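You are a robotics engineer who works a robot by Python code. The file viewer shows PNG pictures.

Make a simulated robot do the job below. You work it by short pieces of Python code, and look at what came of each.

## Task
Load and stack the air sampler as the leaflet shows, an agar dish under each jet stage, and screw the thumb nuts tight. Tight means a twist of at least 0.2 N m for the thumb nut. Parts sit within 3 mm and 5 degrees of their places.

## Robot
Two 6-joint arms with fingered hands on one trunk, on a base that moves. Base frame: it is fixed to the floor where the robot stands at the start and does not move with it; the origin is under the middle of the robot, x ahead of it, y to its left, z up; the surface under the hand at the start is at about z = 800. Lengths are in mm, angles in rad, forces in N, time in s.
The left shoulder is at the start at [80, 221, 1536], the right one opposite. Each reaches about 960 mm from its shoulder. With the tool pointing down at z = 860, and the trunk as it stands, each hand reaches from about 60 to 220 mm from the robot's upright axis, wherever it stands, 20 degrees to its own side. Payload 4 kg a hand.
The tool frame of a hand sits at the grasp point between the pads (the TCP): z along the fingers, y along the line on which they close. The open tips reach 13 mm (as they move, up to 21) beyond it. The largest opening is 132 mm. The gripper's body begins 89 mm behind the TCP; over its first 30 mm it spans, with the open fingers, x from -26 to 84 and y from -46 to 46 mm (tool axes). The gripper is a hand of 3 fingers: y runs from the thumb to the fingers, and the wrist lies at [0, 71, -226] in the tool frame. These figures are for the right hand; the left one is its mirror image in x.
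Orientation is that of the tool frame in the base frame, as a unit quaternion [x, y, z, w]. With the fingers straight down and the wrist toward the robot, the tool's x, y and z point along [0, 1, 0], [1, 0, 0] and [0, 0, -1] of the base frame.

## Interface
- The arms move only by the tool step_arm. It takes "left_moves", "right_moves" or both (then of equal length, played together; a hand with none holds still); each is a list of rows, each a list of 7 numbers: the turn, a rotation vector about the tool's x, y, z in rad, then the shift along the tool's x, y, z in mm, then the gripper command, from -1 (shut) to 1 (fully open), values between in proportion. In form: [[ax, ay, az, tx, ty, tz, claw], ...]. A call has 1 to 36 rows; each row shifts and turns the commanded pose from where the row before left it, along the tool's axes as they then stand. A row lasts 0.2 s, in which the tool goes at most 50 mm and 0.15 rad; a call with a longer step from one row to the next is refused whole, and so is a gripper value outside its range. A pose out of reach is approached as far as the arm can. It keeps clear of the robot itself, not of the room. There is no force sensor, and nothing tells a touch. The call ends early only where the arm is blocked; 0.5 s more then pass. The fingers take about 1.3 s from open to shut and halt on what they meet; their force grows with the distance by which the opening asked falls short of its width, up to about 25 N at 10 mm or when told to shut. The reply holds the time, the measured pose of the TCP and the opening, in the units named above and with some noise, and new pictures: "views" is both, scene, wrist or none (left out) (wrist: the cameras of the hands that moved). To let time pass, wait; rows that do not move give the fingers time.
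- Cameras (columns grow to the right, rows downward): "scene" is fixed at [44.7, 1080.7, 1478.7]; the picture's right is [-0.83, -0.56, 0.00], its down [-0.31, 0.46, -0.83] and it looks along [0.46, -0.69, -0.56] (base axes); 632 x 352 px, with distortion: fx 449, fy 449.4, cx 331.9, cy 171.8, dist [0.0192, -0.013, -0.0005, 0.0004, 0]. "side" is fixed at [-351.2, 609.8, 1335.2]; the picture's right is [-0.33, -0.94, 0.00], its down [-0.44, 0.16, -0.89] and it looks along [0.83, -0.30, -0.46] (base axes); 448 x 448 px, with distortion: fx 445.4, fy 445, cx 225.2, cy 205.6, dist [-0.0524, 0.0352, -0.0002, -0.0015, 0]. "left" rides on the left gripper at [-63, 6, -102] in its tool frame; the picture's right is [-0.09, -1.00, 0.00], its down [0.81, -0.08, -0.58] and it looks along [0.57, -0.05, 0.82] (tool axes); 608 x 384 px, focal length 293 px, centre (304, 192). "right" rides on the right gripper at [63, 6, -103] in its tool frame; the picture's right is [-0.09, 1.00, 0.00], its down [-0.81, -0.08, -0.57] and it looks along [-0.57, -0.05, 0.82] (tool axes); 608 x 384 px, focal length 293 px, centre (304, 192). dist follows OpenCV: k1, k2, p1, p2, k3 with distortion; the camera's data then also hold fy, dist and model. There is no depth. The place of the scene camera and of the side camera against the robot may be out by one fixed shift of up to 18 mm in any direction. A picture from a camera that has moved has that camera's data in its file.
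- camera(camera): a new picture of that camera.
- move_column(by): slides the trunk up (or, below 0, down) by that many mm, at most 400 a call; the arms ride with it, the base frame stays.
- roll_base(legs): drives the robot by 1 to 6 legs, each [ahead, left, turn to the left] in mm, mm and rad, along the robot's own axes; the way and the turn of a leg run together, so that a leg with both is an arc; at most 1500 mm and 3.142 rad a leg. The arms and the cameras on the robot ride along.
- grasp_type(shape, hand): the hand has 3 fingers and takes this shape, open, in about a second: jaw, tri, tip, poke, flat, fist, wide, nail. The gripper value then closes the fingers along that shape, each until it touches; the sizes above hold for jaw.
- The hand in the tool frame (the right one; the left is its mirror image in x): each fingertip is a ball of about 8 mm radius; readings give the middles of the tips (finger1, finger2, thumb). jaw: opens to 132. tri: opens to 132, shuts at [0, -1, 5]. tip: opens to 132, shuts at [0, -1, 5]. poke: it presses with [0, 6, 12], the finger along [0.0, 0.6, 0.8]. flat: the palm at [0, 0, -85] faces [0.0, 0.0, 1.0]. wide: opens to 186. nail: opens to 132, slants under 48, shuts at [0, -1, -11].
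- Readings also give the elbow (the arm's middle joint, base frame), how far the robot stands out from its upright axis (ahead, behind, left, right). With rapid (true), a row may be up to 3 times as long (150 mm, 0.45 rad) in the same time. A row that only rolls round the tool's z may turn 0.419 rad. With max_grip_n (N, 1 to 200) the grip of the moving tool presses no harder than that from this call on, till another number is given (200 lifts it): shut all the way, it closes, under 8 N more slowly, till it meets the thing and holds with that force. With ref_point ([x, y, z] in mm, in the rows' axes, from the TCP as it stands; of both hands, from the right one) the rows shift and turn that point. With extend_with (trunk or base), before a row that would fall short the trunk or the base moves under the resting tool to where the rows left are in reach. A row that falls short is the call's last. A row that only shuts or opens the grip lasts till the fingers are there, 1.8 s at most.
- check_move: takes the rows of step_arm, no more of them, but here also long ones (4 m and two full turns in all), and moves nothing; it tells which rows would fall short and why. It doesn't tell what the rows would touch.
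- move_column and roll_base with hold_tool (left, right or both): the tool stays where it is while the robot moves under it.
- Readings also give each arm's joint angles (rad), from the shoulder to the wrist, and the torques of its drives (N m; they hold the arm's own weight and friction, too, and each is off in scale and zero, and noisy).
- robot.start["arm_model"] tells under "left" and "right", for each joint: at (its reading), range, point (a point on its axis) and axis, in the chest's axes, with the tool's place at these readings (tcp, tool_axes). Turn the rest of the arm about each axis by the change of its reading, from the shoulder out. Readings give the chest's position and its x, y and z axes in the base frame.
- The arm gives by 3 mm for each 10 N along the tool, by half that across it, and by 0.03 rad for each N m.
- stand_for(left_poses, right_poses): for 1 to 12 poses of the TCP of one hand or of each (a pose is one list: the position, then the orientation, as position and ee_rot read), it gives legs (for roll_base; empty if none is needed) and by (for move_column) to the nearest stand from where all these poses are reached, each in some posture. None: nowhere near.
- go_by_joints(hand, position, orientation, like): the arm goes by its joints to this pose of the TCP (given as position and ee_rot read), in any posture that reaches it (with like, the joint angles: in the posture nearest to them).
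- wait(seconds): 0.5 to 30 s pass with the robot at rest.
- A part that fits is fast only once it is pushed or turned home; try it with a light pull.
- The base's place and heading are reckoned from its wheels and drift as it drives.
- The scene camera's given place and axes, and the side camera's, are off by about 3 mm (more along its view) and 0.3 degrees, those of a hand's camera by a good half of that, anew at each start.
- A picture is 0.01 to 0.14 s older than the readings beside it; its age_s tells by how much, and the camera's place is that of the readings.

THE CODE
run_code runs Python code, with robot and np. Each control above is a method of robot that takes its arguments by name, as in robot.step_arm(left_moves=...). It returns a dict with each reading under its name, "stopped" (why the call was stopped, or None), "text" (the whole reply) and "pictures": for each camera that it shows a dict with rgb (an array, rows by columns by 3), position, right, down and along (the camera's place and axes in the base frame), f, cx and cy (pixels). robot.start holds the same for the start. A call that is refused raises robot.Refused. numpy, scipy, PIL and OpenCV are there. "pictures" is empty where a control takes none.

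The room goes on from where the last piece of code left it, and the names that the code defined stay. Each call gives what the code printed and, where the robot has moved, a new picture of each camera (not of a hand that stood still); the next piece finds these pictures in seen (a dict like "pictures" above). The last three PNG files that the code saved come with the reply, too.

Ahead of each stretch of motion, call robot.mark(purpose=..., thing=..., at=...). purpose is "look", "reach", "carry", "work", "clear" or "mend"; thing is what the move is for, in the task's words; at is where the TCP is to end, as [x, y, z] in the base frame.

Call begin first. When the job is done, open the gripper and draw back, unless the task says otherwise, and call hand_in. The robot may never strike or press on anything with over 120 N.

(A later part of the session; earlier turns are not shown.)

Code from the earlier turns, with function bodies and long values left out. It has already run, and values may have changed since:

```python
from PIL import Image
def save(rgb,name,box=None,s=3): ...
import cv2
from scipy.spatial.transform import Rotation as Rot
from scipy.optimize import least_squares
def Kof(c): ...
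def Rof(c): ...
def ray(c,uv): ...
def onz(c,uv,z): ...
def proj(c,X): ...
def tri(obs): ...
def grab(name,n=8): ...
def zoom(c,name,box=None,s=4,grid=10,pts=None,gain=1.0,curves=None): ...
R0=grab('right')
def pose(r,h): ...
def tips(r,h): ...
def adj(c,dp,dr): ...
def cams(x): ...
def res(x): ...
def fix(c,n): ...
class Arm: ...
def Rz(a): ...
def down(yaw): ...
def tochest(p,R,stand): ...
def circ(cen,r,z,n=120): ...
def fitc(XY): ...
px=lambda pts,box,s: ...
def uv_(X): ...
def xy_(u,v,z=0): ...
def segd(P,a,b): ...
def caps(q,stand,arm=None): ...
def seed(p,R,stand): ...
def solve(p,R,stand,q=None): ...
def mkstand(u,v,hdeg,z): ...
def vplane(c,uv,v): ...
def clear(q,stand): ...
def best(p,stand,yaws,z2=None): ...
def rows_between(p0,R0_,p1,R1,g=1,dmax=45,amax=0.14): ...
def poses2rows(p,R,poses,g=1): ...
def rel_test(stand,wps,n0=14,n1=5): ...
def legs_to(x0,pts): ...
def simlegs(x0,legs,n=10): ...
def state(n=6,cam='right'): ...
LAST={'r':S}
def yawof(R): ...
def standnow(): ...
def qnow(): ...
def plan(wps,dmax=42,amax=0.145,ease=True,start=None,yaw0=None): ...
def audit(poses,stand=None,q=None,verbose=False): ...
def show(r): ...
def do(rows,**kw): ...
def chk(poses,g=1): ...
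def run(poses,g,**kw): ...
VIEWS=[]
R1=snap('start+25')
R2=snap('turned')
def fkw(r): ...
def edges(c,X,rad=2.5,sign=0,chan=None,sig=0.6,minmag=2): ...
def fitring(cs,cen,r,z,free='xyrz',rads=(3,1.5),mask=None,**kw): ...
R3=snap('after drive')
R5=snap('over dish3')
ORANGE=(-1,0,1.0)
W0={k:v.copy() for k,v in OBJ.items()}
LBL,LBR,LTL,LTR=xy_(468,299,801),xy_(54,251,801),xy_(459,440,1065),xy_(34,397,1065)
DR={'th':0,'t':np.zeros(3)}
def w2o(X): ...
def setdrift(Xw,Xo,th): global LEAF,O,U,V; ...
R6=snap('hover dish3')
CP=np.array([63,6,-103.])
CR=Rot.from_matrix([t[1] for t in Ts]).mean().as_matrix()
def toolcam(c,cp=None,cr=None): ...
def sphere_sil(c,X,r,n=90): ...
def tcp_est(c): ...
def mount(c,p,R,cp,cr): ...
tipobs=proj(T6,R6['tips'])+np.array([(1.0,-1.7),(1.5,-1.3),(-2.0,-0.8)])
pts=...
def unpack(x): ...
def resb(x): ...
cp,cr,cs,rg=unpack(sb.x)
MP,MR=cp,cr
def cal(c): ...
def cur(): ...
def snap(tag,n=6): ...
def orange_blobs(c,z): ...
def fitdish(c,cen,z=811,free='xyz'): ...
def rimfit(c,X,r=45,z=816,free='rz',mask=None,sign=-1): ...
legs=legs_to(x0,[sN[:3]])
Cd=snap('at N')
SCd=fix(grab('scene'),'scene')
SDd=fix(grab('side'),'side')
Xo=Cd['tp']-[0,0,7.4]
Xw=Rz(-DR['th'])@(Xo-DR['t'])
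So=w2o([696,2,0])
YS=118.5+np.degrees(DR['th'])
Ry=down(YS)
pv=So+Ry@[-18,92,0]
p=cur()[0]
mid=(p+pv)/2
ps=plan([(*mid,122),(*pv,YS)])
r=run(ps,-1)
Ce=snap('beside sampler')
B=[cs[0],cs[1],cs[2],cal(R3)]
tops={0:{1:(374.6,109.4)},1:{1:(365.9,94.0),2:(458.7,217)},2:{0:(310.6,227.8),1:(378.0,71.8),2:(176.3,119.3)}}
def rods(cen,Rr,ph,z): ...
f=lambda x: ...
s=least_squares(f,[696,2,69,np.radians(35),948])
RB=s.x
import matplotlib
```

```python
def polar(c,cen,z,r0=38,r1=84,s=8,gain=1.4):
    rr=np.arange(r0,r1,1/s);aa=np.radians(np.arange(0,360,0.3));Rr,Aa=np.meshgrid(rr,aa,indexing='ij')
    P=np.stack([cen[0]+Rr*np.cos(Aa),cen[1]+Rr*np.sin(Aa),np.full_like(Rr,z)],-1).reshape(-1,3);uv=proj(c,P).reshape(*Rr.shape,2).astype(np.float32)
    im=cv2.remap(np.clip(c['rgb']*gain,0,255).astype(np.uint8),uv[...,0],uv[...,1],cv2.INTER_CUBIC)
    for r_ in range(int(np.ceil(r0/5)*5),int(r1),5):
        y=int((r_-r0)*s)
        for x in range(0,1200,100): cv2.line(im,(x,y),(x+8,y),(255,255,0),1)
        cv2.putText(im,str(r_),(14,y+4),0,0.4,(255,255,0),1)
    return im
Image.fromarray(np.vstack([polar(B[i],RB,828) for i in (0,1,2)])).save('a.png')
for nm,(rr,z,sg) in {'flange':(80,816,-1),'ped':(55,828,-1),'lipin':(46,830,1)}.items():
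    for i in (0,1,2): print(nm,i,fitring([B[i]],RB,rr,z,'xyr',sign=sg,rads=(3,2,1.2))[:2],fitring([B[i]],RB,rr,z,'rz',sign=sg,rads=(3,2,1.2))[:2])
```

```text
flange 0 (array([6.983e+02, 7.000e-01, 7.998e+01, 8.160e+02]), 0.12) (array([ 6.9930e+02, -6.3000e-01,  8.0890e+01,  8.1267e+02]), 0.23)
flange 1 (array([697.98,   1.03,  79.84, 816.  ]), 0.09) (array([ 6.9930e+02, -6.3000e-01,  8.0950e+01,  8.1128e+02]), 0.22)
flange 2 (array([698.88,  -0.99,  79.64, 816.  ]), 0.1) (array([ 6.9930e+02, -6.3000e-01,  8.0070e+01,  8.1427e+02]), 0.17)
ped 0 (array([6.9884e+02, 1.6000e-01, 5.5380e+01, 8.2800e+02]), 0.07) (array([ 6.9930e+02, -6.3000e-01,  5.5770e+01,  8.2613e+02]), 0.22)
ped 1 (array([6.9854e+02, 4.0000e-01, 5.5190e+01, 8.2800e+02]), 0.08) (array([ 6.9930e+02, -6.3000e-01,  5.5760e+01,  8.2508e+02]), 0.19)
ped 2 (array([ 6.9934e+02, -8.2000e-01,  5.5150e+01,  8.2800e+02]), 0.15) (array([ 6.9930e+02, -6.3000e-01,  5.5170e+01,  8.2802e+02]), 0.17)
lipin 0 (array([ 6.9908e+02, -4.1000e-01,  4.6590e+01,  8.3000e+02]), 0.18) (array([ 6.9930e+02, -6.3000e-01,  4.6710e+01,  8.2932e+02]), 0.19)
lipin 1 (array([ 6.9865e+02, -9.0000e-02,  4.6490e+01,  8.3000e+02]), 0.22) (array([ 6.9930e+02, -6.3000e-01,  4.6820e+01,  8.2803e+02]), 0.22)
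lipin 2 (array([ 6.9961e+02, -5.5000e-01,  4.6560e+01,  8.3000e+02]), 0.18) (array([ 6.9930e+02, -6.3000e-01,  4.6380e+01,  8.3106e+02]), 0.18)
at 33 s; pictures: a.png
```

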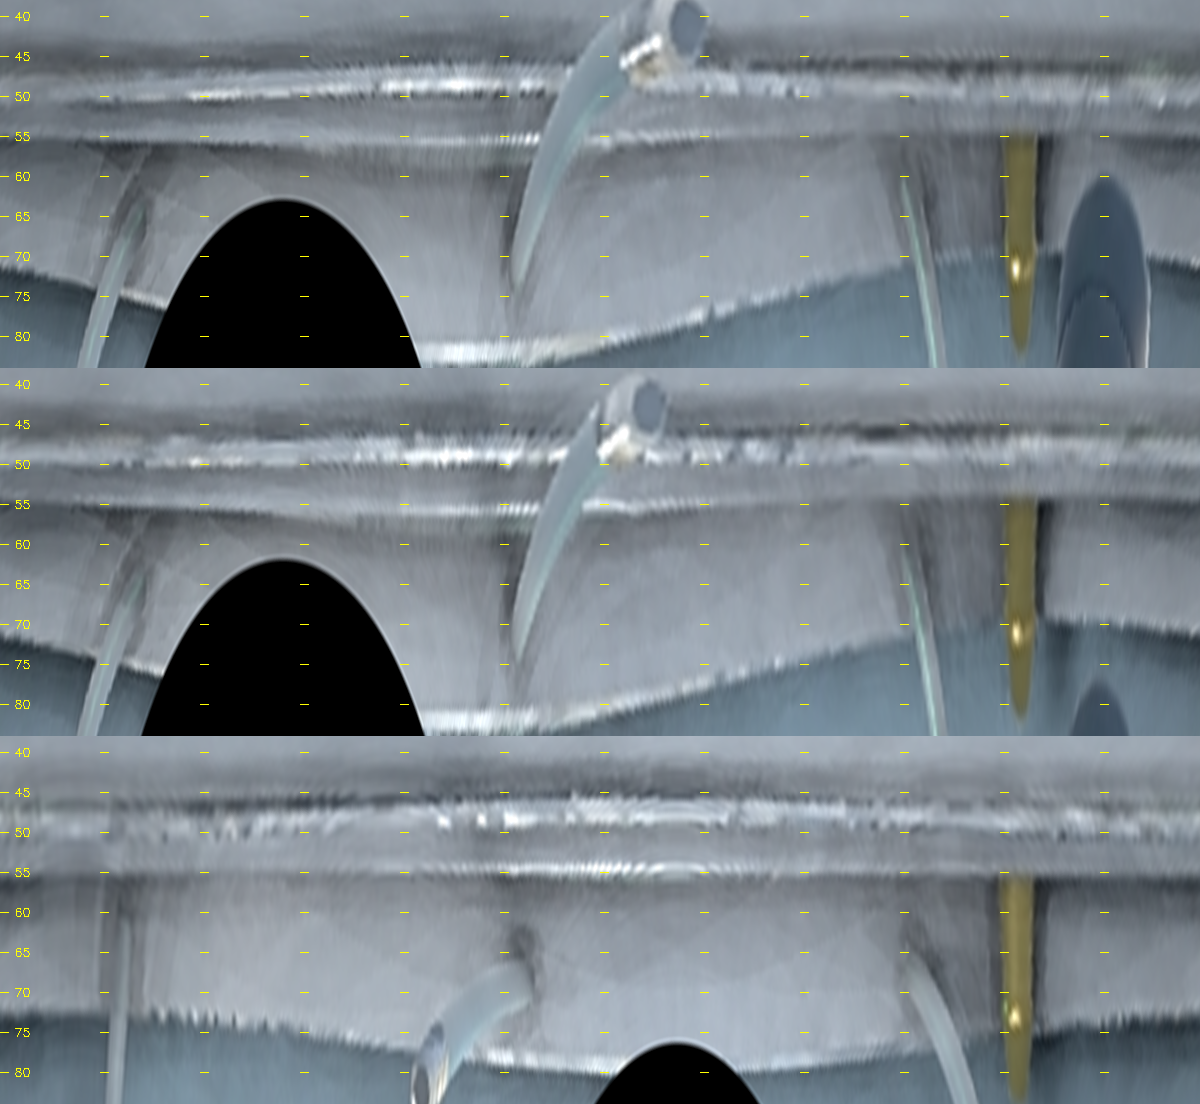

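```python
vs=[R0,R1,R2,R5,R6]+[v for v in VIEWS if v['tag'] in('off dish3','over dish3 again','down at dish')];PE=[tcp_est(c) for c in vs];NV=len(vs)
cv_=[cal(c) for c in vs]
def sub(E,n=30): return E[np.linspace(0,len(E)-1,n).astype(int)]
RE=[]  # (view, ring id, points)
for i in (0,1,2):
    RE.append((i,0,sub(fitring([cv_[i]],RB,80,815,'xyr',sign=-1,rads=(3,2,1.2))[2][0])))
    RE.append((i,1,sub(fitring([cv_[i]],RB,55.2,828,'xyr',sign=-1,rads=(3,2,1.2))[2][0])))
for i,cen,k in((3,(985.6,343),2),(4,(985.6,343.3),2),(5,(998,286.9),3),(6,(998.4,286.4),3),(7,(997.7,286.1),3)):
    RE.append((i,k,sub(fitring([cv_[i]],cen,44.5,818,'xyr',sign=-1,rads=(3,2,1.2),mask=lambda c,e,a:(e[:,1]>np.percentile(e[:,1],25)))[2][0])))
def unpack(x):
    cp=CP+x[:3];cr=Rot.from_rotvec(x[3:6]*1e-3).as_matrix()@CR
    cs=[mount(c,p+x[6+6*i:9+6*i],Rot.from_rotvec(x[9+6*i:12+6*i]*1e-3).as_matrix()@R,cp,cr) for i,(c,(p,R)) in enumerate(zip(vs,PE))]
    return cp,cr,cs,x[6+6*NV:]
def resb(x):
    cp,cr,cs,g=unpack(x);r=list(x[:3]/1.5)+list(x[3:6]/3)
    for i in range(NV): r+=list(x[6+6*i:9+6*i]/0.6)+list(x[9+6*i:12+6*i]/1.3)
    r+=list((proj(toolcam(R6,cp,cr),R6['tips'])-tipobs).ravel()/1.2)
    for k,pr in enumerate(pts):
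        if k<2: continue
        X,_=tri([(cs[i],uv) for i,uv in pr])
        for i,uv in pr: r+=list((proj(cs[i],X)-uv)/(0.4 if k!=2 else 0.8))
        if k==3: r.append((X[2]-801)/1.5)
    for i in tops:
        for k,uv in tops[i].items(): r+=list((proj(cs[i],rods(g[:2],g[2],g[3],g[4])[k])-uv)/0.35)
    rg=[(g[0],g[1],g[5],g[6]),(g[0],g[1],g[7],g[8]),(g[9],g[10],g[13],g[14]),(g[11],g[12],g[13],g[14])]
    for i,k,e in RE:
        q=rg[k];d=np.hypot(*(onz(cs[i],e,q[3])[:,:2]-q[:2]).T)-q[2];r+=list(np.sign(d)*np.sqrt(np.log1p((d/0.4)**2)))
    return np.array(r)
x0=np.r_[MP-CP,np.zeros(3+6*NV),RB,80,815,55.2,828,985.6,343,998,286.5,44.5,818]
sb=least_squares(resb,x0,max_nfev=30);cp,cr,cs,g=unpack(sb.x);print(sb.cost,cp,sb.x[3:6].round(2),g.round(2));print(sb.x[6:6+6*NV].reshape(-1,6).round(2))
```

```text
37.36317421384933 [  62.2569564     5.5199664  -102.02061995] [ 2.48 -3.05 -1.69] [ 6.9968e+02 -5.7000e-01  6.9630e+01  6.3000e-01  9.4799e+02  8.1000e+01
  8.1175e+02  5.5750e+01  8.2555e+02  9.8649e+02  3.4300e+02  9.9877e+02
  2.8636e+02  4.4940e+01  8.1692e+02]
[[ 0.1  -0.11 -0.81 -0.83  0.18 -0.04]
 [-0.42  0.28 -0.12 -1.11  0.14 -0.58]
 [ 0.32 -0.17  0.75 -0.45  1.39  0.65]
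 [-0.4   0.49 -0.06  0.7   0.62  0.05]
 [ 0.4  -0.49  0.31 -0.14 -0.18  0.01]
 [-0.08 -0.17  0.36 -0.15 -0.09 -0.03]
 [-0.26 -0.06 -0.4   0.01  0.08  0.  ]
 [ 0.35  0.23 -0.21  0.03  0.    0.  ]]
at 33 s; pictures: none, as the robot has not moved
```

```python
MP,MR=cp,cr
BASE=dict(Rr=69.63,zt=948.0,Rf=81.0,zf=811.75,Rp=55.75,zp=825.55)
def V_(tag): return cal([v for v in VIEWS if v['tag']==tag][-1])
def fitrim(c,cen,z,R=44.94,frac=20,sign=0,free='xyz',rads=(4,2,1.2)):
    x,e,E=fitring([c],cen,R,z,free,sign=sign,rads=rads,mask=lambda c,e,a:(e[:,1]>np.percentile(e[:,1],frac)))
    X=x[[0,1,3]];print('rim',X,'res',e,'n',len(E[0]),'in tool',(c['tR'].T@(X-c['tp'])).round(2));return X
def fitdish(c,cen,z=811,free='xyz'):
    x,e,E=fitring([c],cen,42.15,z,free,sign=1,chan=ORANGE,rads=(8,3,1.5),minmag=12)
    X=x[[0,1,3]];print('agar',X,'res',e,'n',len(E[0]),'in tool',(c['tR'].T@(X-c['tp'])).round(2));return X
for t in ('over dish3 again','gripped dish','dish lifted','beside sampler'):
    c=V_(t);X=fitdish(c,c['tp'],c['tp'][2]-(27 if 'over' in t else 8.5));fitrim(c,X,X[2]+7,sign=-1 if t!='beside sampler' else 0)
Ce=V_('beside sampler')
def notheld(c,e,a,R=50,z=3):
    T=toolcam(c,MP,MR);P=onz(T,e,z);ok=np.hypot(P[:,0],P[:,1])>R
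    return ok&~((e[:,1]>150)&(e[:,0]<215))&~((e[:,1]>100)&(e[:,0]>400))
for nm,R_,z_ in(('ped',BASE['Rp'],BASE['zp']),('fl',BASE['Rf'],BASE['zf'])):
    x,e,E=fitring([Ce],So,R_,z_,'xy',sign=-1,rads=(8,4,2,1.2),mask=notheld);print(nm,x,e,len(E[0]),fitring([Ce],x,R_,z_,'xyz',sign=-1,rads=(2,1.2),mask=notheld)[:2])
    if nm=='ped':xp=x
ph=g[3]+DR['th']
zoom(Ce,'a.png',(0,0,320,200),4.2,20,gain=1.3,curves=[proj(Ce,circ(xp,BASE['Rp'],BASE['zp'])),proj(Ce,circ(xp,BASE['Rf'],BASE['zf']))],pts=proj(Ce,np.r_[rods(xp,69.63,ph,948),rods(xp,69.63,ph,812)]))
```

```text
agar [999.09 286.43 810.15] res 0.06 n 149 in tool [-0.27  0.56 27.28]
rim [999.1  286.42 817.29] res 0.05 n 143 in tool [-0.27  0.55 20.14]
agar [998.57 287.13 810.28] res 0.04 n 146 in tool [-0.83 -0.02  8.41]
rim [998.5  287.13 817.52] res 0.05 n 124 in tool [-0.76 -0.    1.17]
agar [ 989.1   281.18 1114.28] res 0.07 n 139 in tool [-1.1  -0.14  8.84]
rim [ 989.34  281.23 1121.34] res 0.1 n 117 in tool [-1.3  -0.29  1.78]
agar [670.46  78.26 994.96] res 0.05 n 146 in tool [-1.2  -0.15  8.78]
rim [ 670.36   78.33 1002.29] res 0.11 n 104 in tool [-1.16 -0.06  1.45]
ped [696.1  -10.54  55.75 825.55] 0.06 72 (array([696.14, -10.63,  55.75, 825.34]), 0.06)
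fl [695.96 -10.41  81.   811.75] 0.14 43 (array([696.07, -10.54,  81.  , 811.42]), 0.17)
at 33 s; pictures: a.png
```

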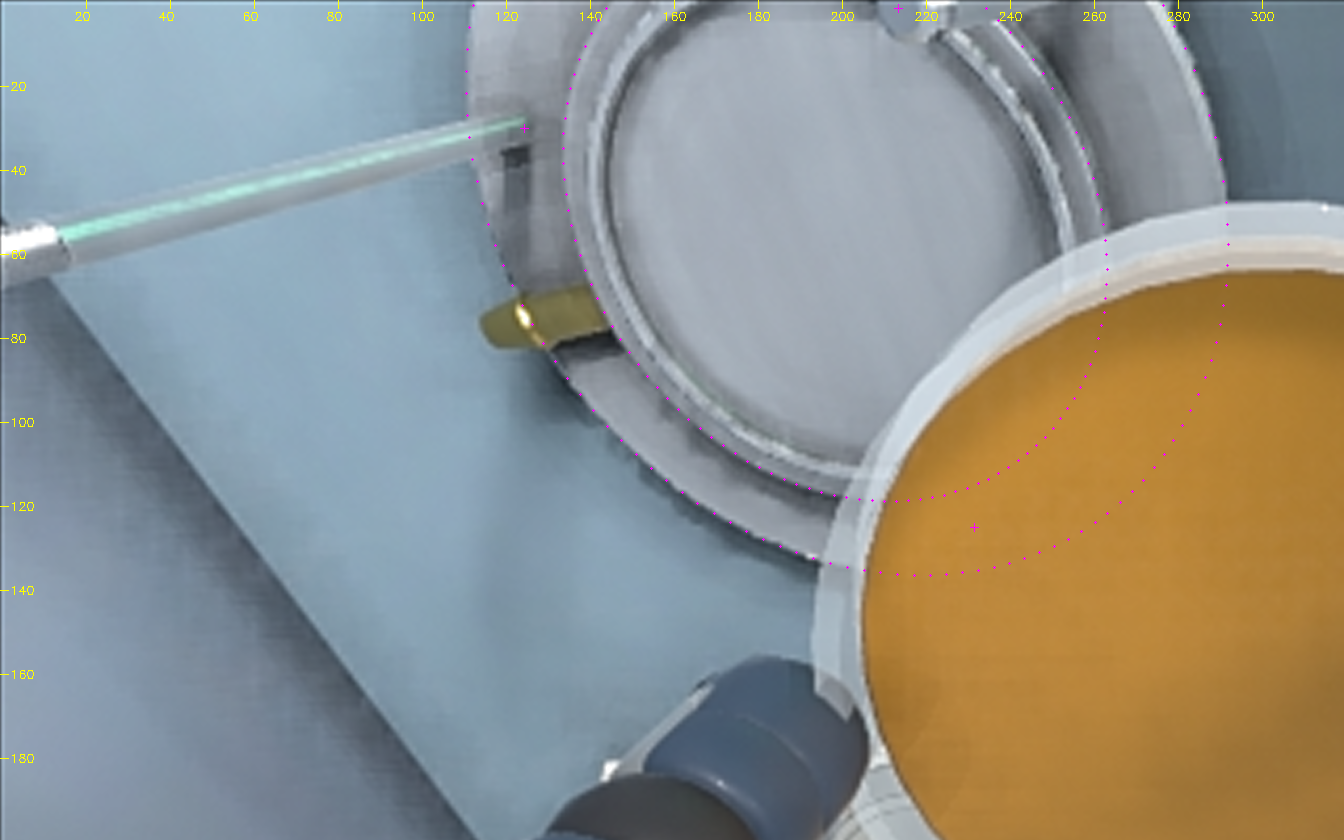

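```python
SO=np.array([696.1,-10.55,0]);setdrift((699.68,-0.57),SO,-0.015);PH=g[3]+DR['th'];YS=np.degrees(PH)+90-7;print(YS)
held=np.array([-1.15,-0.1,0]);T=SO-down(YS)@held
p=cur()[0]
ps=plan([(*(T[:2]+(p[:2]-T[:2])*0.3),1000,YS),(T[0],T[1],975,YS),(T[0],T[1],930,YS),(T[0],T[1],863,YS)],dmax=28);audit(ps);chk(ps,-1)
for a,b in ps: print((a-[T[0],T[1],0]).round(1))
```

```text
118.20009995523705
n 9 margin 0.49 leaflet 117 wall 116 ikerr 0.000 q_end [ 0.99 -0.07  1.47 -0.65 -1.04 -1.97]
every row is in reach
[ -22.    75.9 1003.6]
[ -14.5   49.9 1002.4]
[ -7.   24.1 999.4]
[ -1.    3.4 983.8]
[  0.    0.  957.6]
[  0.    0.  930.6]
[  0.    0.  903.6]
[  0.    0.  876.5]
[  0.   0. 863.]
at 33 s; pictures: scene, side
```

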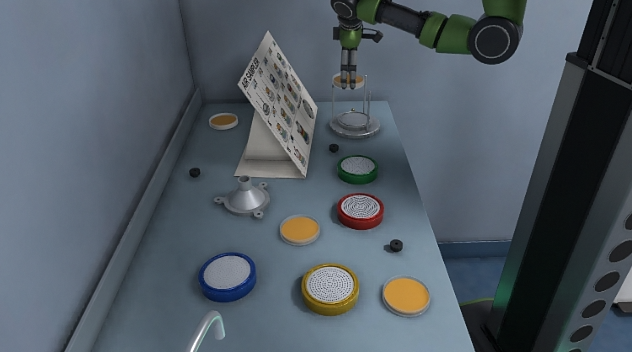

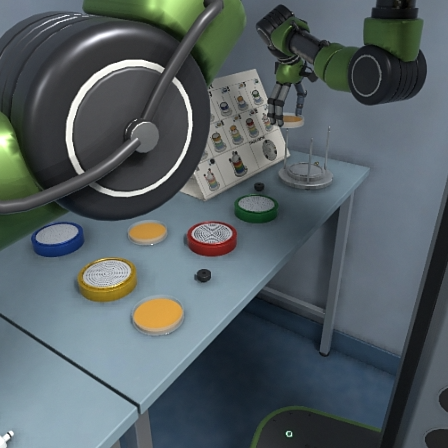

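```python
ps=plan([(*(T[:2]+(p[:2]-T[:2])*0.25),996,YS),(T[0],T[1],972,YS)],dmax=30)
r=run(ps,-1)
Cf=snap('above rods');X=fitdish(Cf,Cf['tp'],Cf['tp'][2]-8.5)
zoom(Cf,'a.png',(100,0,520,300),3.3,20,gain=1.3,curves=[proj(Cf,circ(SO,BASE['Rp'],BASE['zp'])),proj(Cf,circ(SO,BASE['Rf'],BASE['zf']))],pts=proj(Cf,np.r_[rods(SO,69.63,PH,948),rods(SO,69.63,PH,812)]))
```

```text
t 34.9 stop None p [696.7 -13.2 972.4] yaw 118.24 z [-0.0015  0.0058 -1.    ] w 81.5 tips [[11.6, 47.9, 5.2], [-12.1, 49.5, 4.8], [0.5, -50.2, 4.6]] 
 q [0.998, -0.103, 0.0, 1.826, -0.559, -1.306, -2.18] tq [-0.67, 7.77, 0.84, 7.54, -0.43, 0.26, 0.14] chest [105.6, 187.7, 1560.7]
tcp est [696.5 -12.1 972.7] z [-0.0015  0.0044 -1.    ] yaw 118.22
agar [697.49 -11.54 963.98] res 0.03 n 146 in tool [-1.18 -0.03  8.7 ]
at 35 s; pictures: scene, right, side, a.png
```

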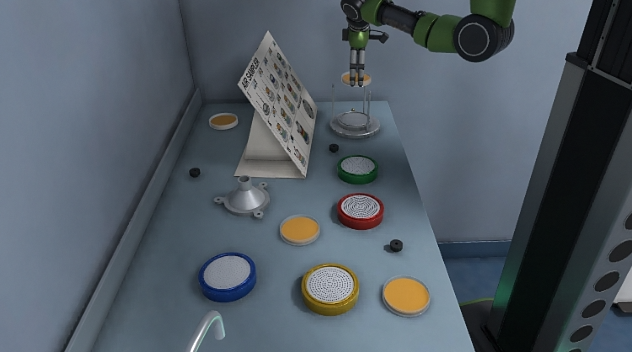

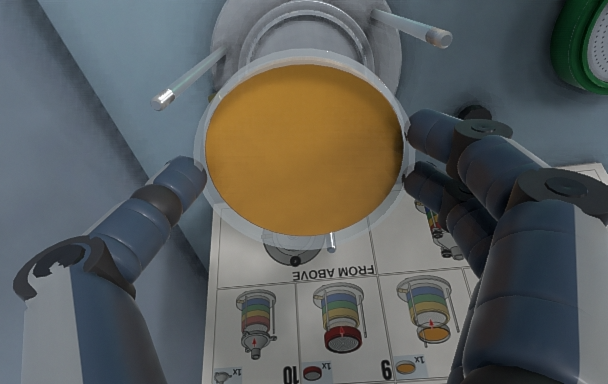

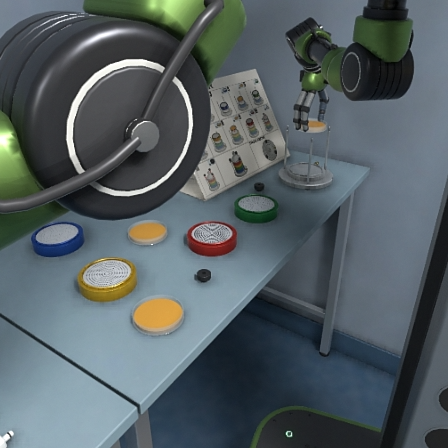

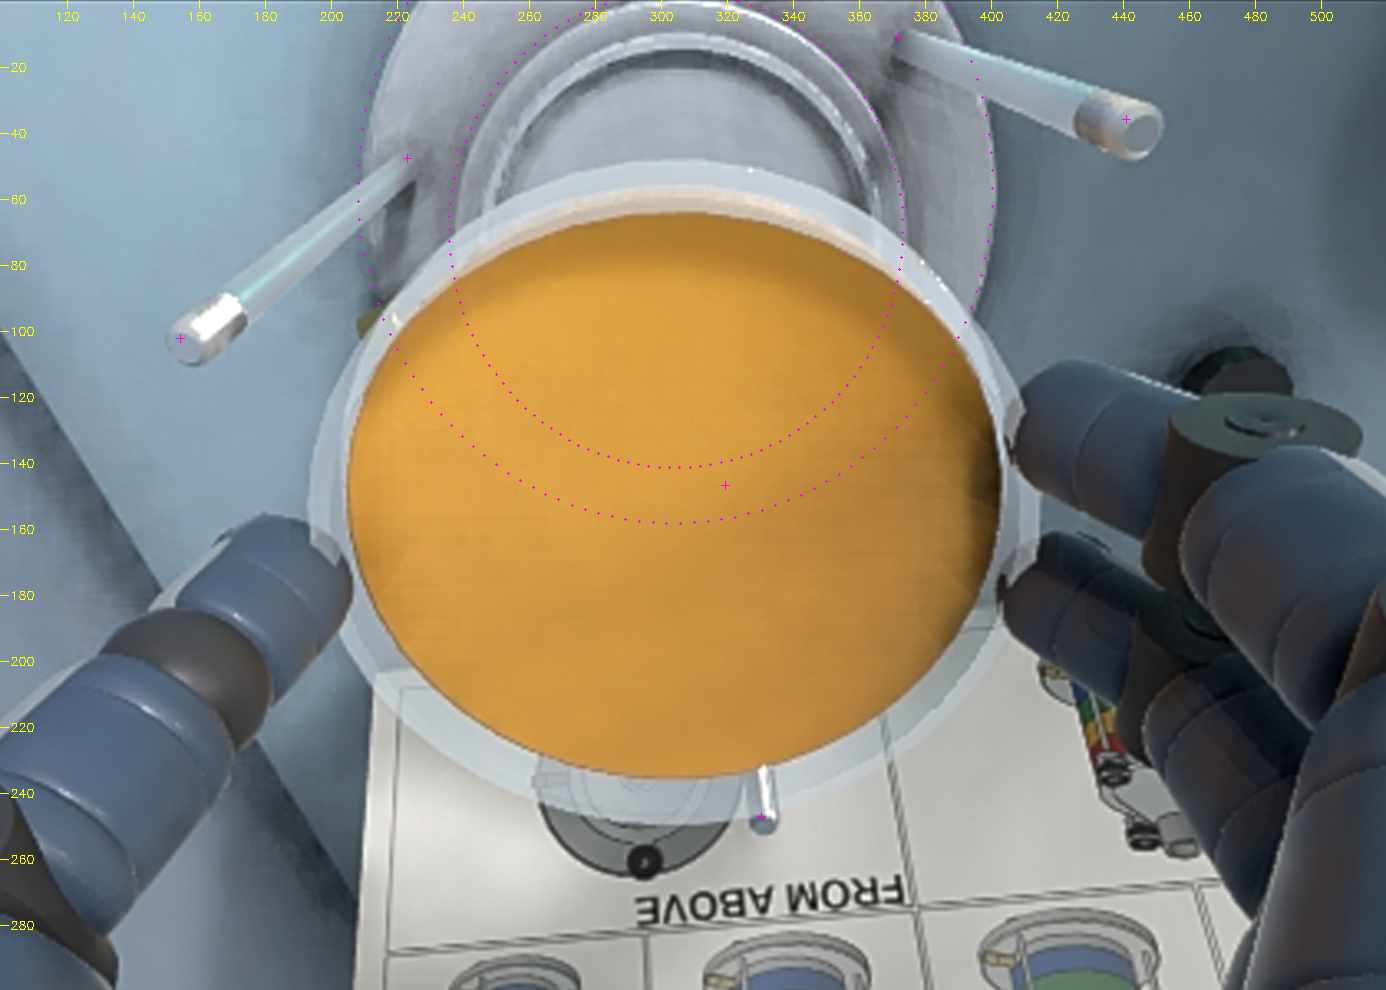

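```python
def locate(c,topobs={},rings=(),mask=None,rads=(4,2,1.2),verbose=True,extra=None):
    """tool pose against the sampler (axis SO, rods PH). rings: (R,z,sign,chan)"""
    p0,R0_=c['tp'],c['tR'];x=np.zeros(6)
    mk=lambda x:mount(c,p0+x[:3],Rot.from_rotvec(x[3:]*1e-3).as_matrix()@R0_,MP,MR)
    for rad in ((None,) if topobs else ())+tuple(rads):
        E=[]
        if rad:
            cc=mk(x)
            for R_,z_,sg,ch in rings:
                e,ok=edges(cc,circ(SO,R_,z_,180),rad,sign=sg,chan=ch)
                if mask: ok&=mask(cc,e,None)
                E.append((e[ok],R_,z_))
        def f(x):
            cc=mk(x);r=list(x[:3]/[3,3,1.5])+list(x[3:]/[1.5,1.5,6])
            RT=rods(SO,BASE['Rr'],PH,BASE['zt'])
            for k,uv in topobs.items(): r+=list((proj(cc,RT[k])-uv)/0.5)
            for e,R_,z_ in E:
                if len(e): d=np.hypot(*(onz(cc,e,z_)[:,:2]-SO[:2]).T)-R_;r+=list(np.sign(d)*np.sqrt(np.log1p((d/0.3)**2))*0.7)
            return np.array(r)
        s=least_squares(f,x);x=s.x
    cc=mk(x)
    if verbose: print('pose corr',x.round(2),'n',[len(e[0]) for e in E],'med',[round(float(np.median(np.abs(np.hypot(*(onz(cc,e,z_)[:,:2]-SO[:2]).T)-R_))),2) for e,R_,z_ in E if len(e)],'tops',s.fun[6:6+2*len(topobs)].round(1),'tcp-S',(cc['tp']-SO).round(2),'z',cc['tR'][:,2].round(4))
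    return cc
BR=[(BASE['Rp'],BASE['zp'],-1,None),(BASE['Rf'],BASE['zf'],-1,None)]
L=locate(Cf,{0:(330.8,249.5),1:(445.2,38.8),2:(156.5,105)},BR,notheld)
print((rods(SO,69.63,PH,948)-L['tp'])@L['tR'])
def gorel(L,target,yaw,g,dmax=25,**kw):
    ps=plan([(*target,yaw)],dmax=dmax,start=(L['tp'],L['tR']));return do(poses2rows(L['tp'],L['tR'],ps,g),**kw)
T=SO-down(YS)@[-1.18,-0.05,0]
r=gorel(L,(T[0],T[1],858),YS,-1)
Cg=snap('dish near seat');X=fitdish(Cg,Cg['tp'],Cg['tp'][2]-8.5)
Lg=locate(Cg,{},BR,notheld)
zoom(Lg,'a.png',(100,0,520,300),3.3,20,gain=1.3,curves=[proj(Lg,circ(SO,BASE['Rp'],BASE['zp'])),proj(Lg,circ(SO,BASE['Rf'],BASE['zf']))],pts=proj(Lg,np.r_[rods(SO,69.63,PH,812)]))
```

```text
pose corr [-0.45 -1.43 -0.98 -0.15  2.64  3.86] n [49, 31] med [0.04, 0.13] tops [ 1.9 -0.  -1.8  1.6  0.3 -0.5] tcp-S [-9.000e-02 -2.990e+00  9.717e+02] z [-0.0041  0.0042 -1.    ]
[[-70.69310756  10.63962506  23.64182064]
 [ 40.1190422   58.23662715  24.09299395]
 [ 25.93467774 -61.52697953  23.39084051]]
t 36.7 stop None p [694.9  -9.3 859.5] yaw 118.13 z [ 0.0044 -0.0092 -0.9999] w 81.5 tips [[11.6, 47.9, 5.2], [-12.1, 49.5, 4.8], [0.5, -50.2, 4.6]] 
 q [0.984, -0.07, 0.0, 1.457, -0.656, -1.03, -1.955] tq [-0.77, 8.43, 1.25, 7.46, -0.44, 0.12, 0.12] chest [105.5, 187.8, 1560.7]
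tcp est [695.5 -10.  859.3] z [ 0.0043 -0.0074 -1.    ] yaw 118.12
agar [696.84  -9.76 850.56] res 0.08 n 148 in tool [-1.3  -0.3   8.73]
pose corr [-0.4  -1.28 -2.09  0.44 -0.05 -0.  ] n [59, 32] med [0.07, 0.07] tops [] tcp-S [-9.9000e-01 -7.7000e-01  8.5719e+02] z [ 0.0043 -0.007  -1.    ]
at 37 s; pictures: scene, right, side, a.png
```

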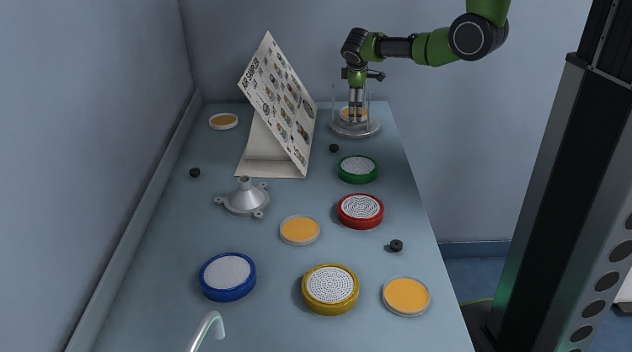

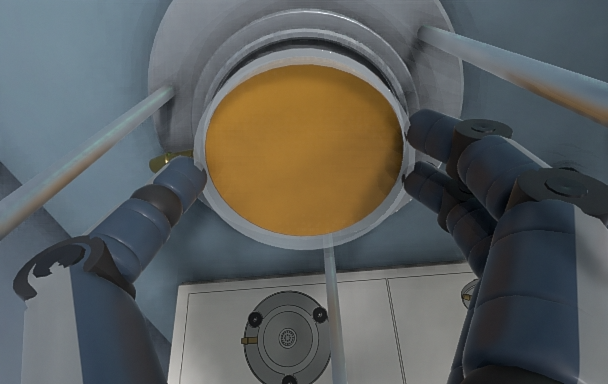

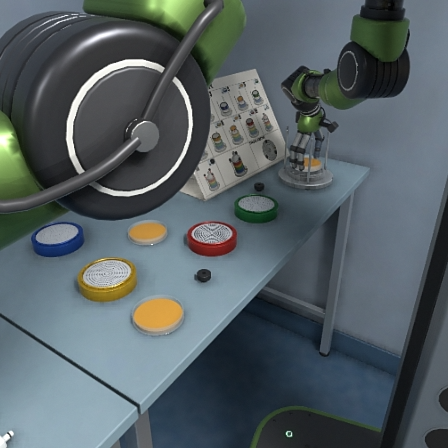

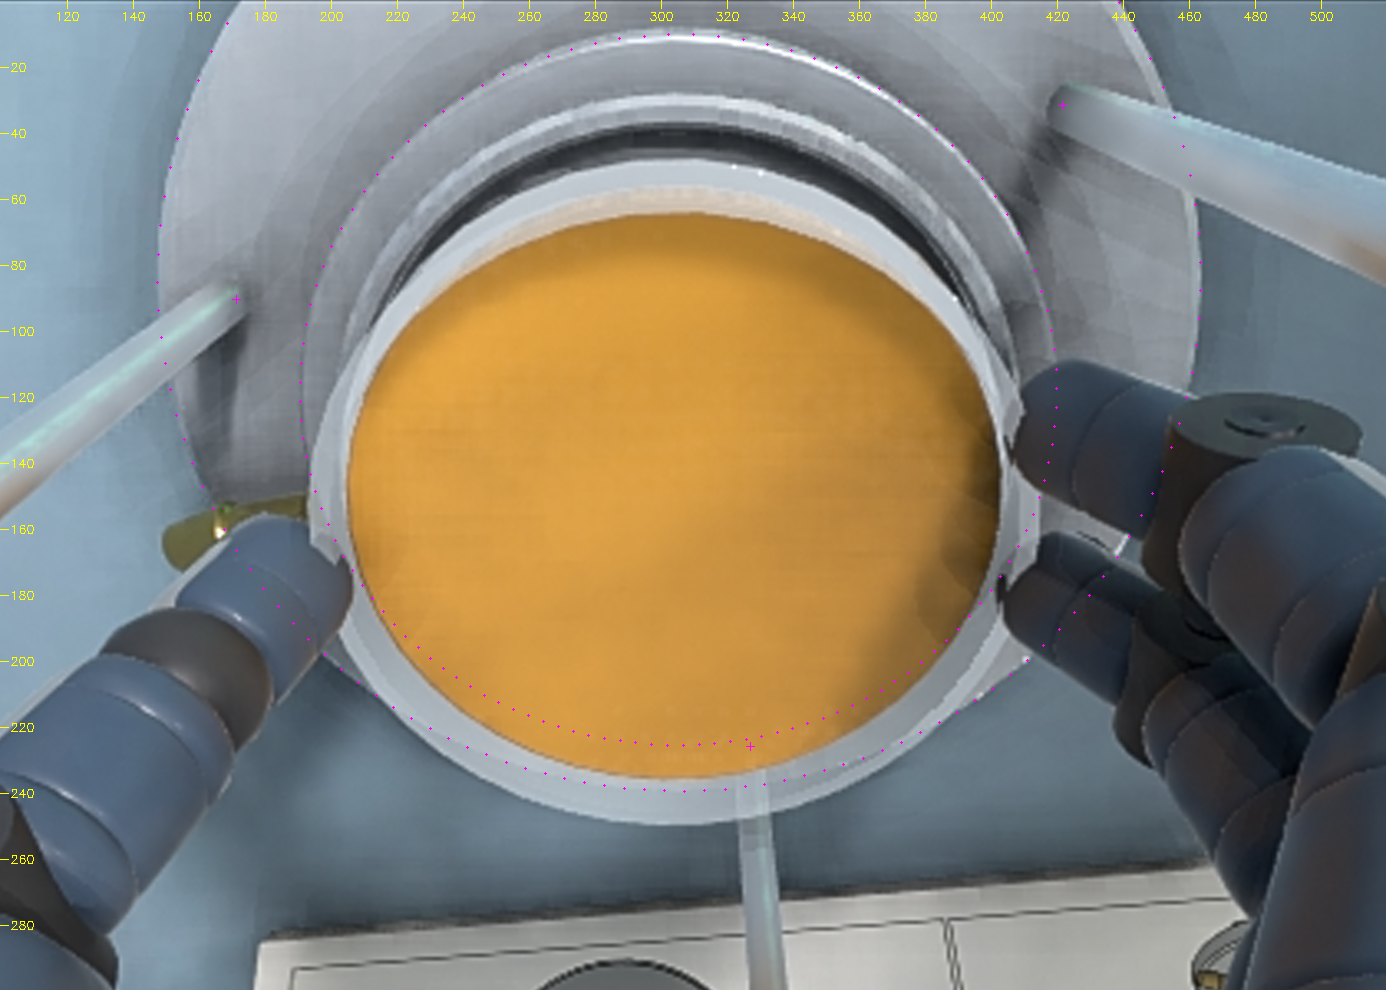

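```python
CMD={'p':Cg['tp'].copy(),'R':Rot.from_rotvec(0.75*Rot.from_matrix(Cg['tR']@down(YS).T).as_rotvec()).as_matrix()@down(YS)}
def do(rows,**kw):
    kw.setdefault('views','wrist')
    r=robot.step_arm(right_moves=rows,**kw);LAST['r']=r;show(r)
    p,R=CMD['p'].copy(),CMD['R'].copy()
    for w in rows: p=p+R@np.array(w[3:6]);R=R@Rot.from_rotvec(w[:3]).as_matrix()
    pm,Rm=pose(r,'right');dv=Rot.from_matrix(Rm@R.T).as_rotvec();print(' meas-cmd',(pm-p).round(1),dv.round(4))
    if r['stopped'] or np.linalg.norm(pm-p)>8: print(r['text']);CMD['p'],CMD['R']=pm,Rm
    else:
        k=0 if kw_contact[0] else 0.25;CMD['p']=p+k*(pm-p);CMD['R']=Rot.from_rotvec(k*dv).as_matrix()@R
    return r
kw_contact=[False]
def cur(): return CMD['p'],CMD['R']
def shift(d,g,dmax=25,yaw=None,**kw):
    p,R=cur();y=yawof(R) if yaw is None else yaw
    return run(plan([(*(p+np.array(d,float)),y)],dmax=dmax),g,**kw)
kw_contact[0]=True
r=shift([-0.3,0.5,-15.3],-1,dmax=8,yaw=YS)
Ch=snap('dish seated');X=fitdish(Ch,Ch['tp'],Ch['tp'][2]-8.5)
Lh=locate(Ch,{},BR,notheld);X=fitdish(Lh,Lh['tp'],Lh['tp'][2]-8.5);print(X-SO)
zoom(Lh,'a.png',(100,0,520,300),3.3,20,gain=1.3,curves=[proj(Lh,circ(SO,BASE['Rp'],BASE['zp'])),proj(Lh,circ(SO,BASE['Rf'],BASE['zf']))])
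```

```text
t 37.7 stop None p [696.4  -9.3 845.8] yaw 117.77 z [ 0.  0. -1.] w 81.2 tips [[11.6, 47.9, 5.2], [-12.1, 49.5, 4.8], [0.5, -50.2, 4.6]] 
 q [0.986, -0.054, 0.0, 1.4, -0.665, -1.005, -1.925] tq [-0.34, 8.08, 1.14, 5.24, 0.03, 0.32, 0.12] chest [104.2, 187.9, 1560.1]
 meas-cmd [1.2 0.2 1.8] [ 0.      0.     -0.0076]
tcp est [695.8  -9.6 845.7] z [-8.e-04  1.e-04 -1.e+00] yaw 117.73
agar [696.83  -8.98 837.66] res 0.06 n 146 in tool [-1.18  0.04  8.07]
pose corr [-1.1  -1.49 -2.34  0.58 -0.05 -0.01] n [67, 74] med [0.08, 0.07] tops [] tcp-S [-1.390e+00 -5.100e-01  8.434e+02] z [-8.e-04  7.e-04 -1.e+00]
agar [695.72 -10.45 835.33] res 0.06 n 146 in tool [-1.19  0.06  8.07]
[-3.8000e-01  1.0000e-01  8.3533e+02]
at 38 s; pictures: scene, right, side, a.png
```

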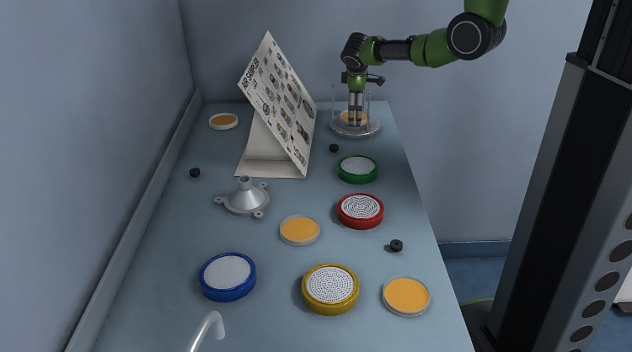

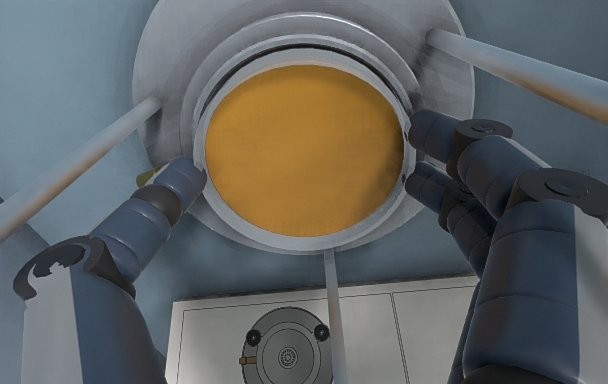

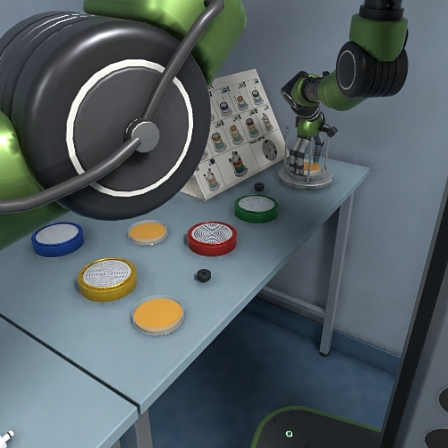

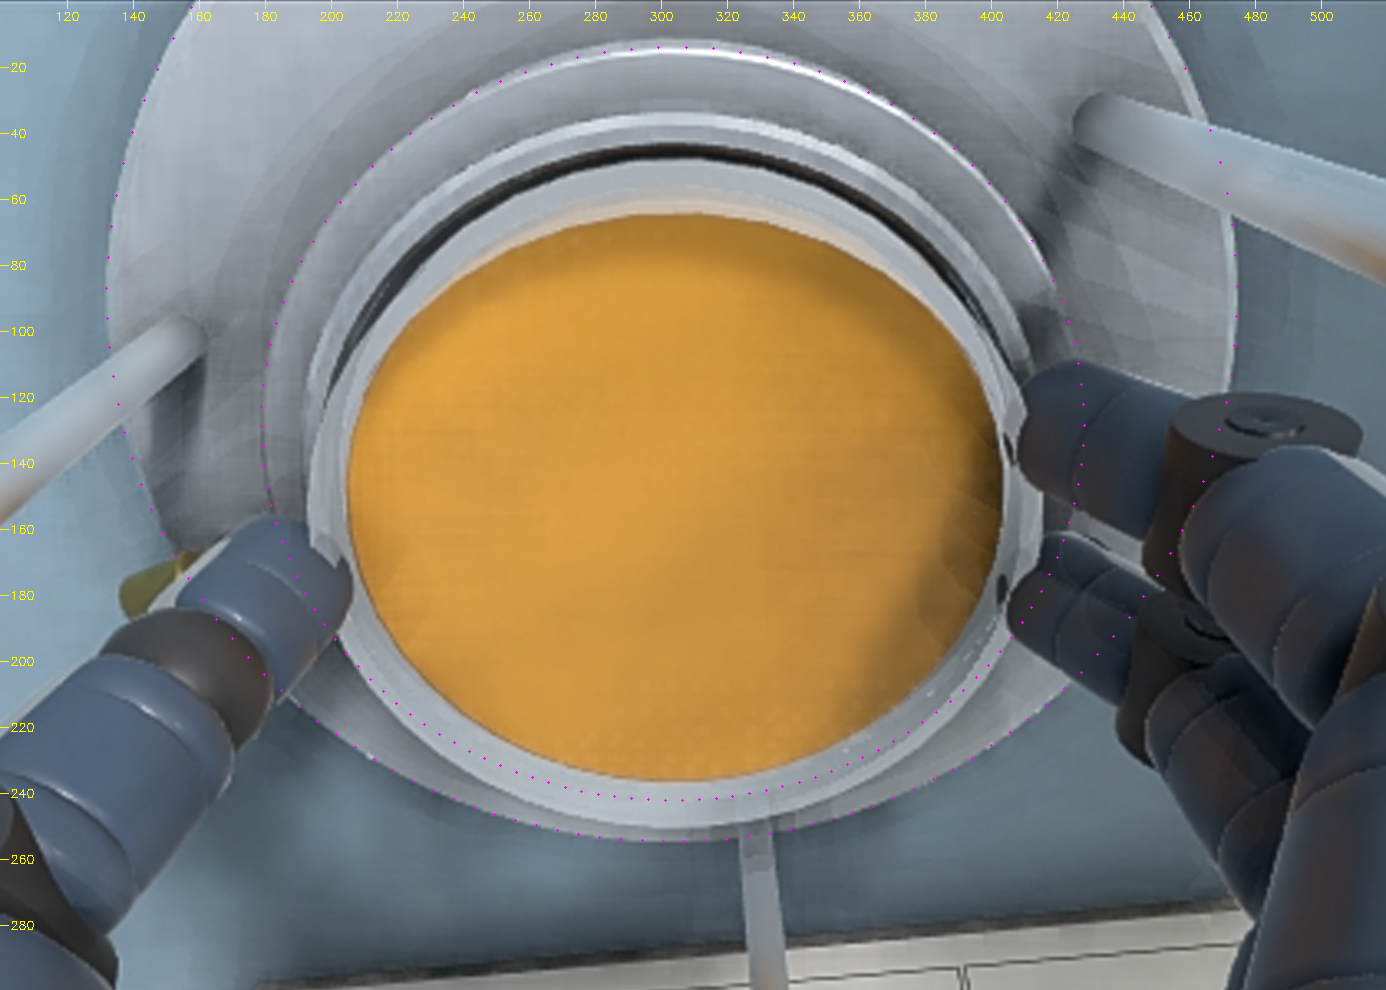

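```python
p,R=cur()
robot.mark(purpose='clear',thing='agar dish',at=[float(p[0]),float(p[1]),985.0])
ps=plan([(p[0],p[1],985,YS)],dmax=36)
rows=[[0,0,0,0,0,0,0.6]]+poses2rows(p,R,ps,0.6);kw_contact[0]=False
r=do(rows)
Ci=snap('dish1 placed');Li=locate(Ci,{},BR);X=fitdish(Li,SO,835.3);print(X-SO)
zoom(Li,'a.png',(120,0,480,270),3.8,20,gain=1.3,curves=[proj(Li,circ(SO,BASE['Rp'],BASE['zp'])),proj(Li,circ(SO,BASE['Rf'],BASE['zf']))],pts=proj(Li,rods(SO,69.63,PH,948)))
SCi=fix(grab('scene'),'scene')
print('blue now',onz(SCi,(226.5,271.5),825.3))
Bo=w2o(W0['blue']);st=standnow()
for z in (1560,1500,1460,1430,1400): print(z,best([Bo[0],Bo[1],822],(*st[:3],z),range(140,260,15),900))
```

```text
t 40.3 stop None p [695.1  -7.8 984.7] yaw 117.77 z [-0.0015 -0.0024 -1.    ] w 104.0 tips [[11.6, 60.3, 5.2], [-11.6, 60.1, 5.6], [-0.1, -62.1, 3.9]] 
 q [0.986, -0.103, 0.0, 1.861, -0.565, -1.344, -2.18] tq [-0.79, 8.5, 0.31, 6.86, -0.26, 0.11, 0.05] chest [106.3, 187.5, 1560.7]
 meas-cmd [-0.1  1.7 -0.3] [-0.0024  0.0015 -0.0076]
tcp est [695.1  -8.8 985. ] z [-0.0012 -0.0019 -1.    ] yaw 117.75
pose corr [-0.04 -1.59 -0.2   0.6   0.04 -0.01] n [158, 111] med [0.09, 0.23] tops [] tcp-S [-9.9000e-01  1.3000e-01  9.8479e+02] z [-0.0012 -0.0013 -1.    ]
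agar [695.96 -10.3  837.31] res 0.09 n 180 in tool [ -1.06  -0.21 147.48]
[-1.4000e-01  2.5000e-01  8.3731e+02]
blue now [568.69419258 689.85181204 825.3       ]
1560 []
1500 []
1460 [(200, 0.24, 274, 130), (215, 0.52, 273, 127), (230, 0.27, 277, 129)]
1430 [(185, 0.38, 280, 138), (200, 0.61, 274, 130), (215, 0.57, 273, 127), (230, 0.25, 271, 129)]
1400 [(170, 0.38, 290, 150), (185, 0.61, 280, 138), (200, 0.73, 274, 130), (215, 0.53, 273, 127), (230, 0.22, 266, 129)]
at 40 s; pictures: scene, right, side, a.png
```

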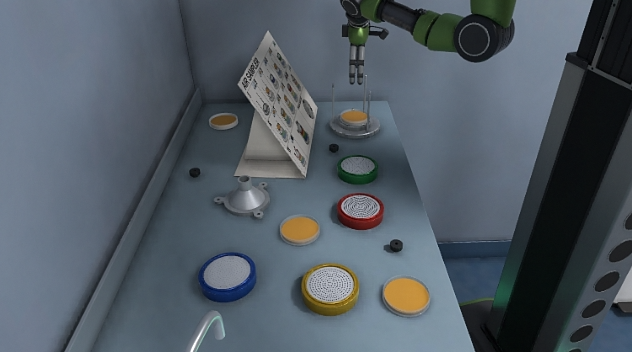

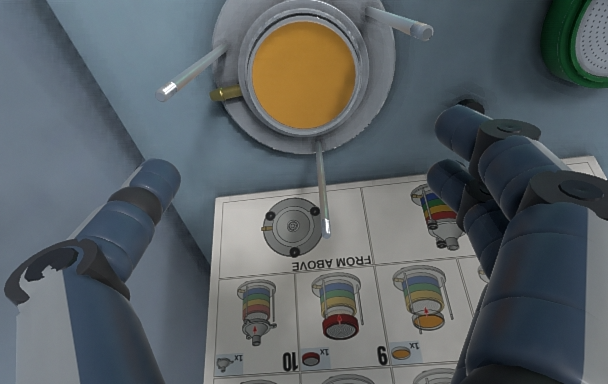

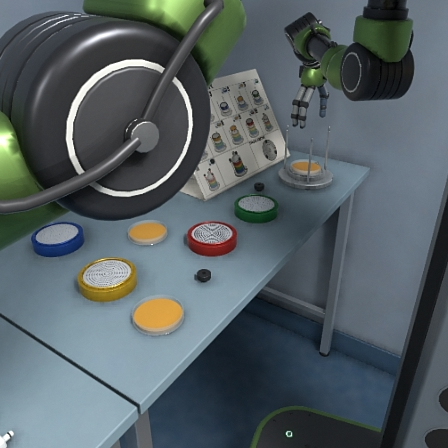

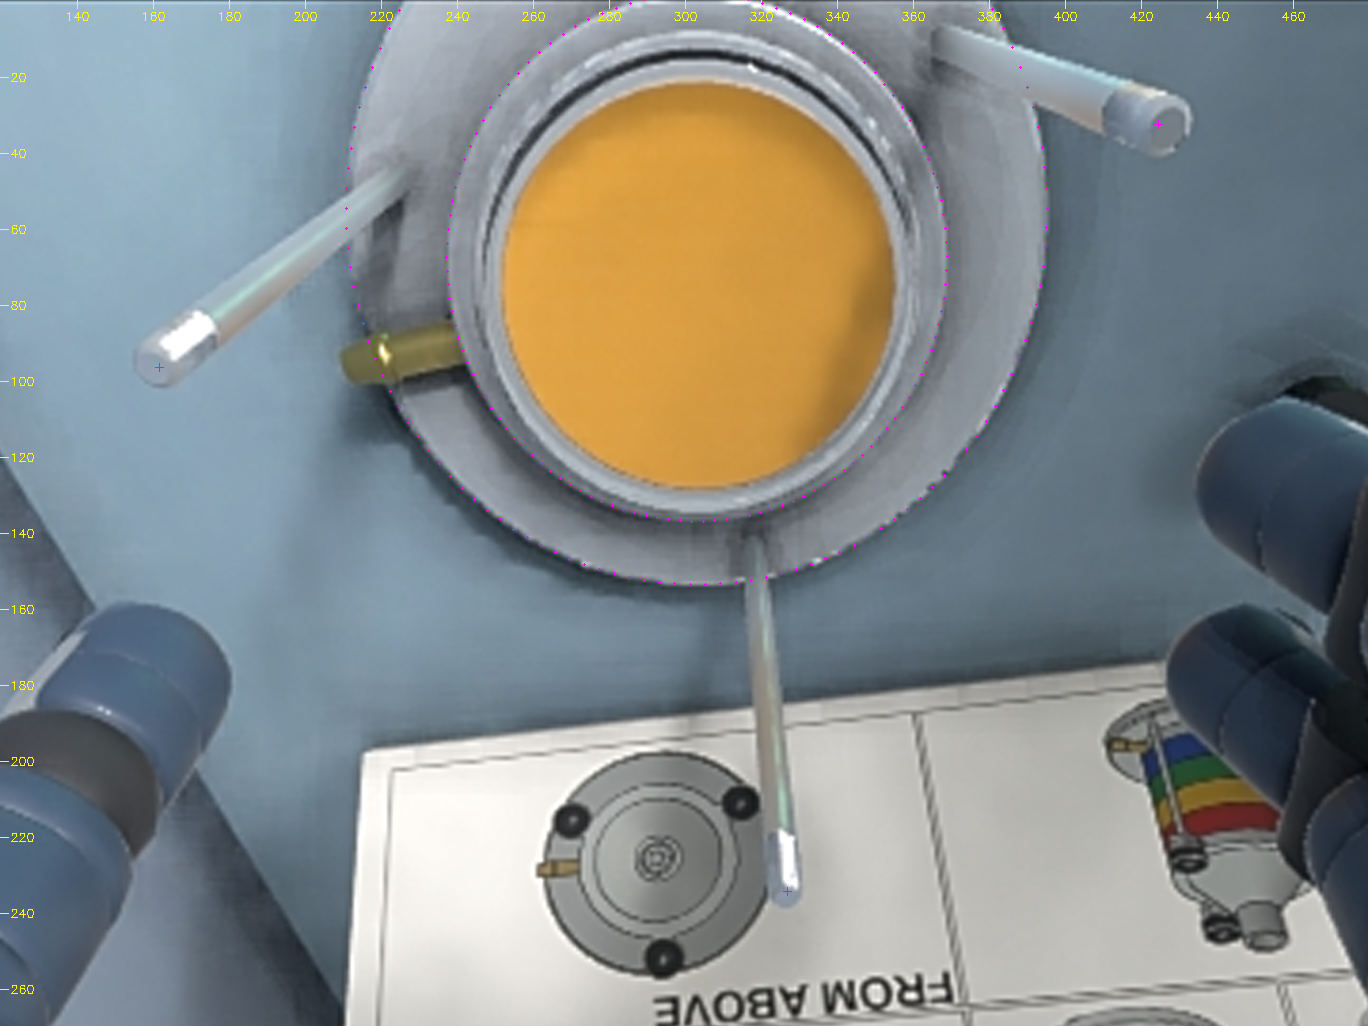

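```python
vv=[V_(t) for t in('beside sampler','above rods','dish near seat','dish seated','dish1 placed')]
LL=[locate(c,{},BR,notheld if i<4 else None,verbose=False) for i,c in enumerate(vv)]
EE=[]
for i,c in enumerate(LL):
    for k,(R_,z_,sg,ch) in enumerate(BR):
        e,ok=edges(c,circ(SO,R_,z_,180),1.2,sign=sg)
        if i<4: ok&=notheld(c,e,None)
        EE.append((i,k,sub(e[ok],30)))
TO={1:{0:(330.8,249.5),1:(445.2,38.8),2:(156.5,105)},4:{0:(326.4,235.6),1:(427.2,32.8),2:(160.6,96.3)}}
def f(x):
    g_=x[:9];r=[];cs_=[]
    for i,c in enumerate(vv):
        d=x[9+6*i:15+6*i];r+=list(d[:3]/0.6)+list(d[3:]/1.3);cs_.append(mount(c,c['tp']+d[:3],Rot.from_rotvec(d[3:]*1e-3).as_matrix()@c['tR'],MP,MR))
    for i,k,e in EE:
        d=np.hypot(*(onz(cs_[i],e,g_[6+2*k])[:,:2]-g_[:2]).T)-g_[5+2*k];r+=list(np.sign(d)*np.sqrt(np.log1p((d/0.3)**2)))
    for i in TO:
        for k,uv in TO[i].items(): r+=list((proj(cs_[i],rods(g_[:2],g_[2],g_[3],g_[4])[k])-uv)/0.4)
    return np.array(r)
s=least_squares(f,np.r_[SO[:2],69.6,PH,948,55.75,825.5,81,811.7,np.zeros(30)],max_nfev=40);print(s.cost,s.x[:9].round(2),np.degrees(s.x[3]));print(s.x[9:].reshape(-1,6).round(2),s.fun[-12:].round(1))
GB=s.x[:9]
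st=standnow();s2=(*st[:3],1440)
for k in('green','red','dish2','dish1','yellow','conetop'): 
    X=w2o(W0[k]);print(k,[b[:2] for b in best([X[0],X[1],820],s2,range(110,290,20),930)])
print(solve([*SO[:2],1010],down(118),s2)[0].round(2))
```

```text
44.51453567550916 [ 6.9549e+02 -9.4700e+00  6.8820e+01  6.1000e-01  9.5119e+02  5.4750e+01
  8.3019e+02  7.9740e+01  8.1612e+02] 34.9279171833051
[[ 0.65  0.03 -0.04  0.01 -0.52  0.27]
 [-0.29  0.06  0.34  0.49  0.81 -0.25]
 [ 0.01  0.24  0.04  0.51  0.2  -0.  ]
 [-0.68  0.01 -0.05  0.11  0.49  0.  ]
 [ 0.3  -0.34 -0.29  1.69 -0.49  0.26]] [ 2.2  0.3 -0.6  1.3 -1.2 -1.1  0.6 -0.1 -1.1  0.  -0.7 -0.7]
green [(130, 0.15), (150, 0.27), (170, 0.23), (190, 0.2), (230, 0.21), (250, 0.24), (270, 0.29)]
red [(170, 0.19), (190, 0.34), (210, 0.29), (230, 0.16), (270, 0.28)]
dish2 [(150, 0.08), (170, 0.28), (190, 0.48), (210, 0.46), (230, 0.08), (250, 0.05), (270, 0.43)]
dish1 [(190, 0.1), (210, 0.3), (230, 0.5), (250, 0.41)]
yellow [(170, 0.12), (190, 0.32), (210, 0.51), (230, 0.49), (250, 0.12)]
conetop [(130, 0.16), (150, 0.35), (170, 0.54), (190, 0.52), (210, 0.14), (250, 0.39), (270, 0.6)]
[ 0.98  0.01  2.19 -0.56 -1.72 -2.41]
at 40 s; pictures: none, as the robot has not moved
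```

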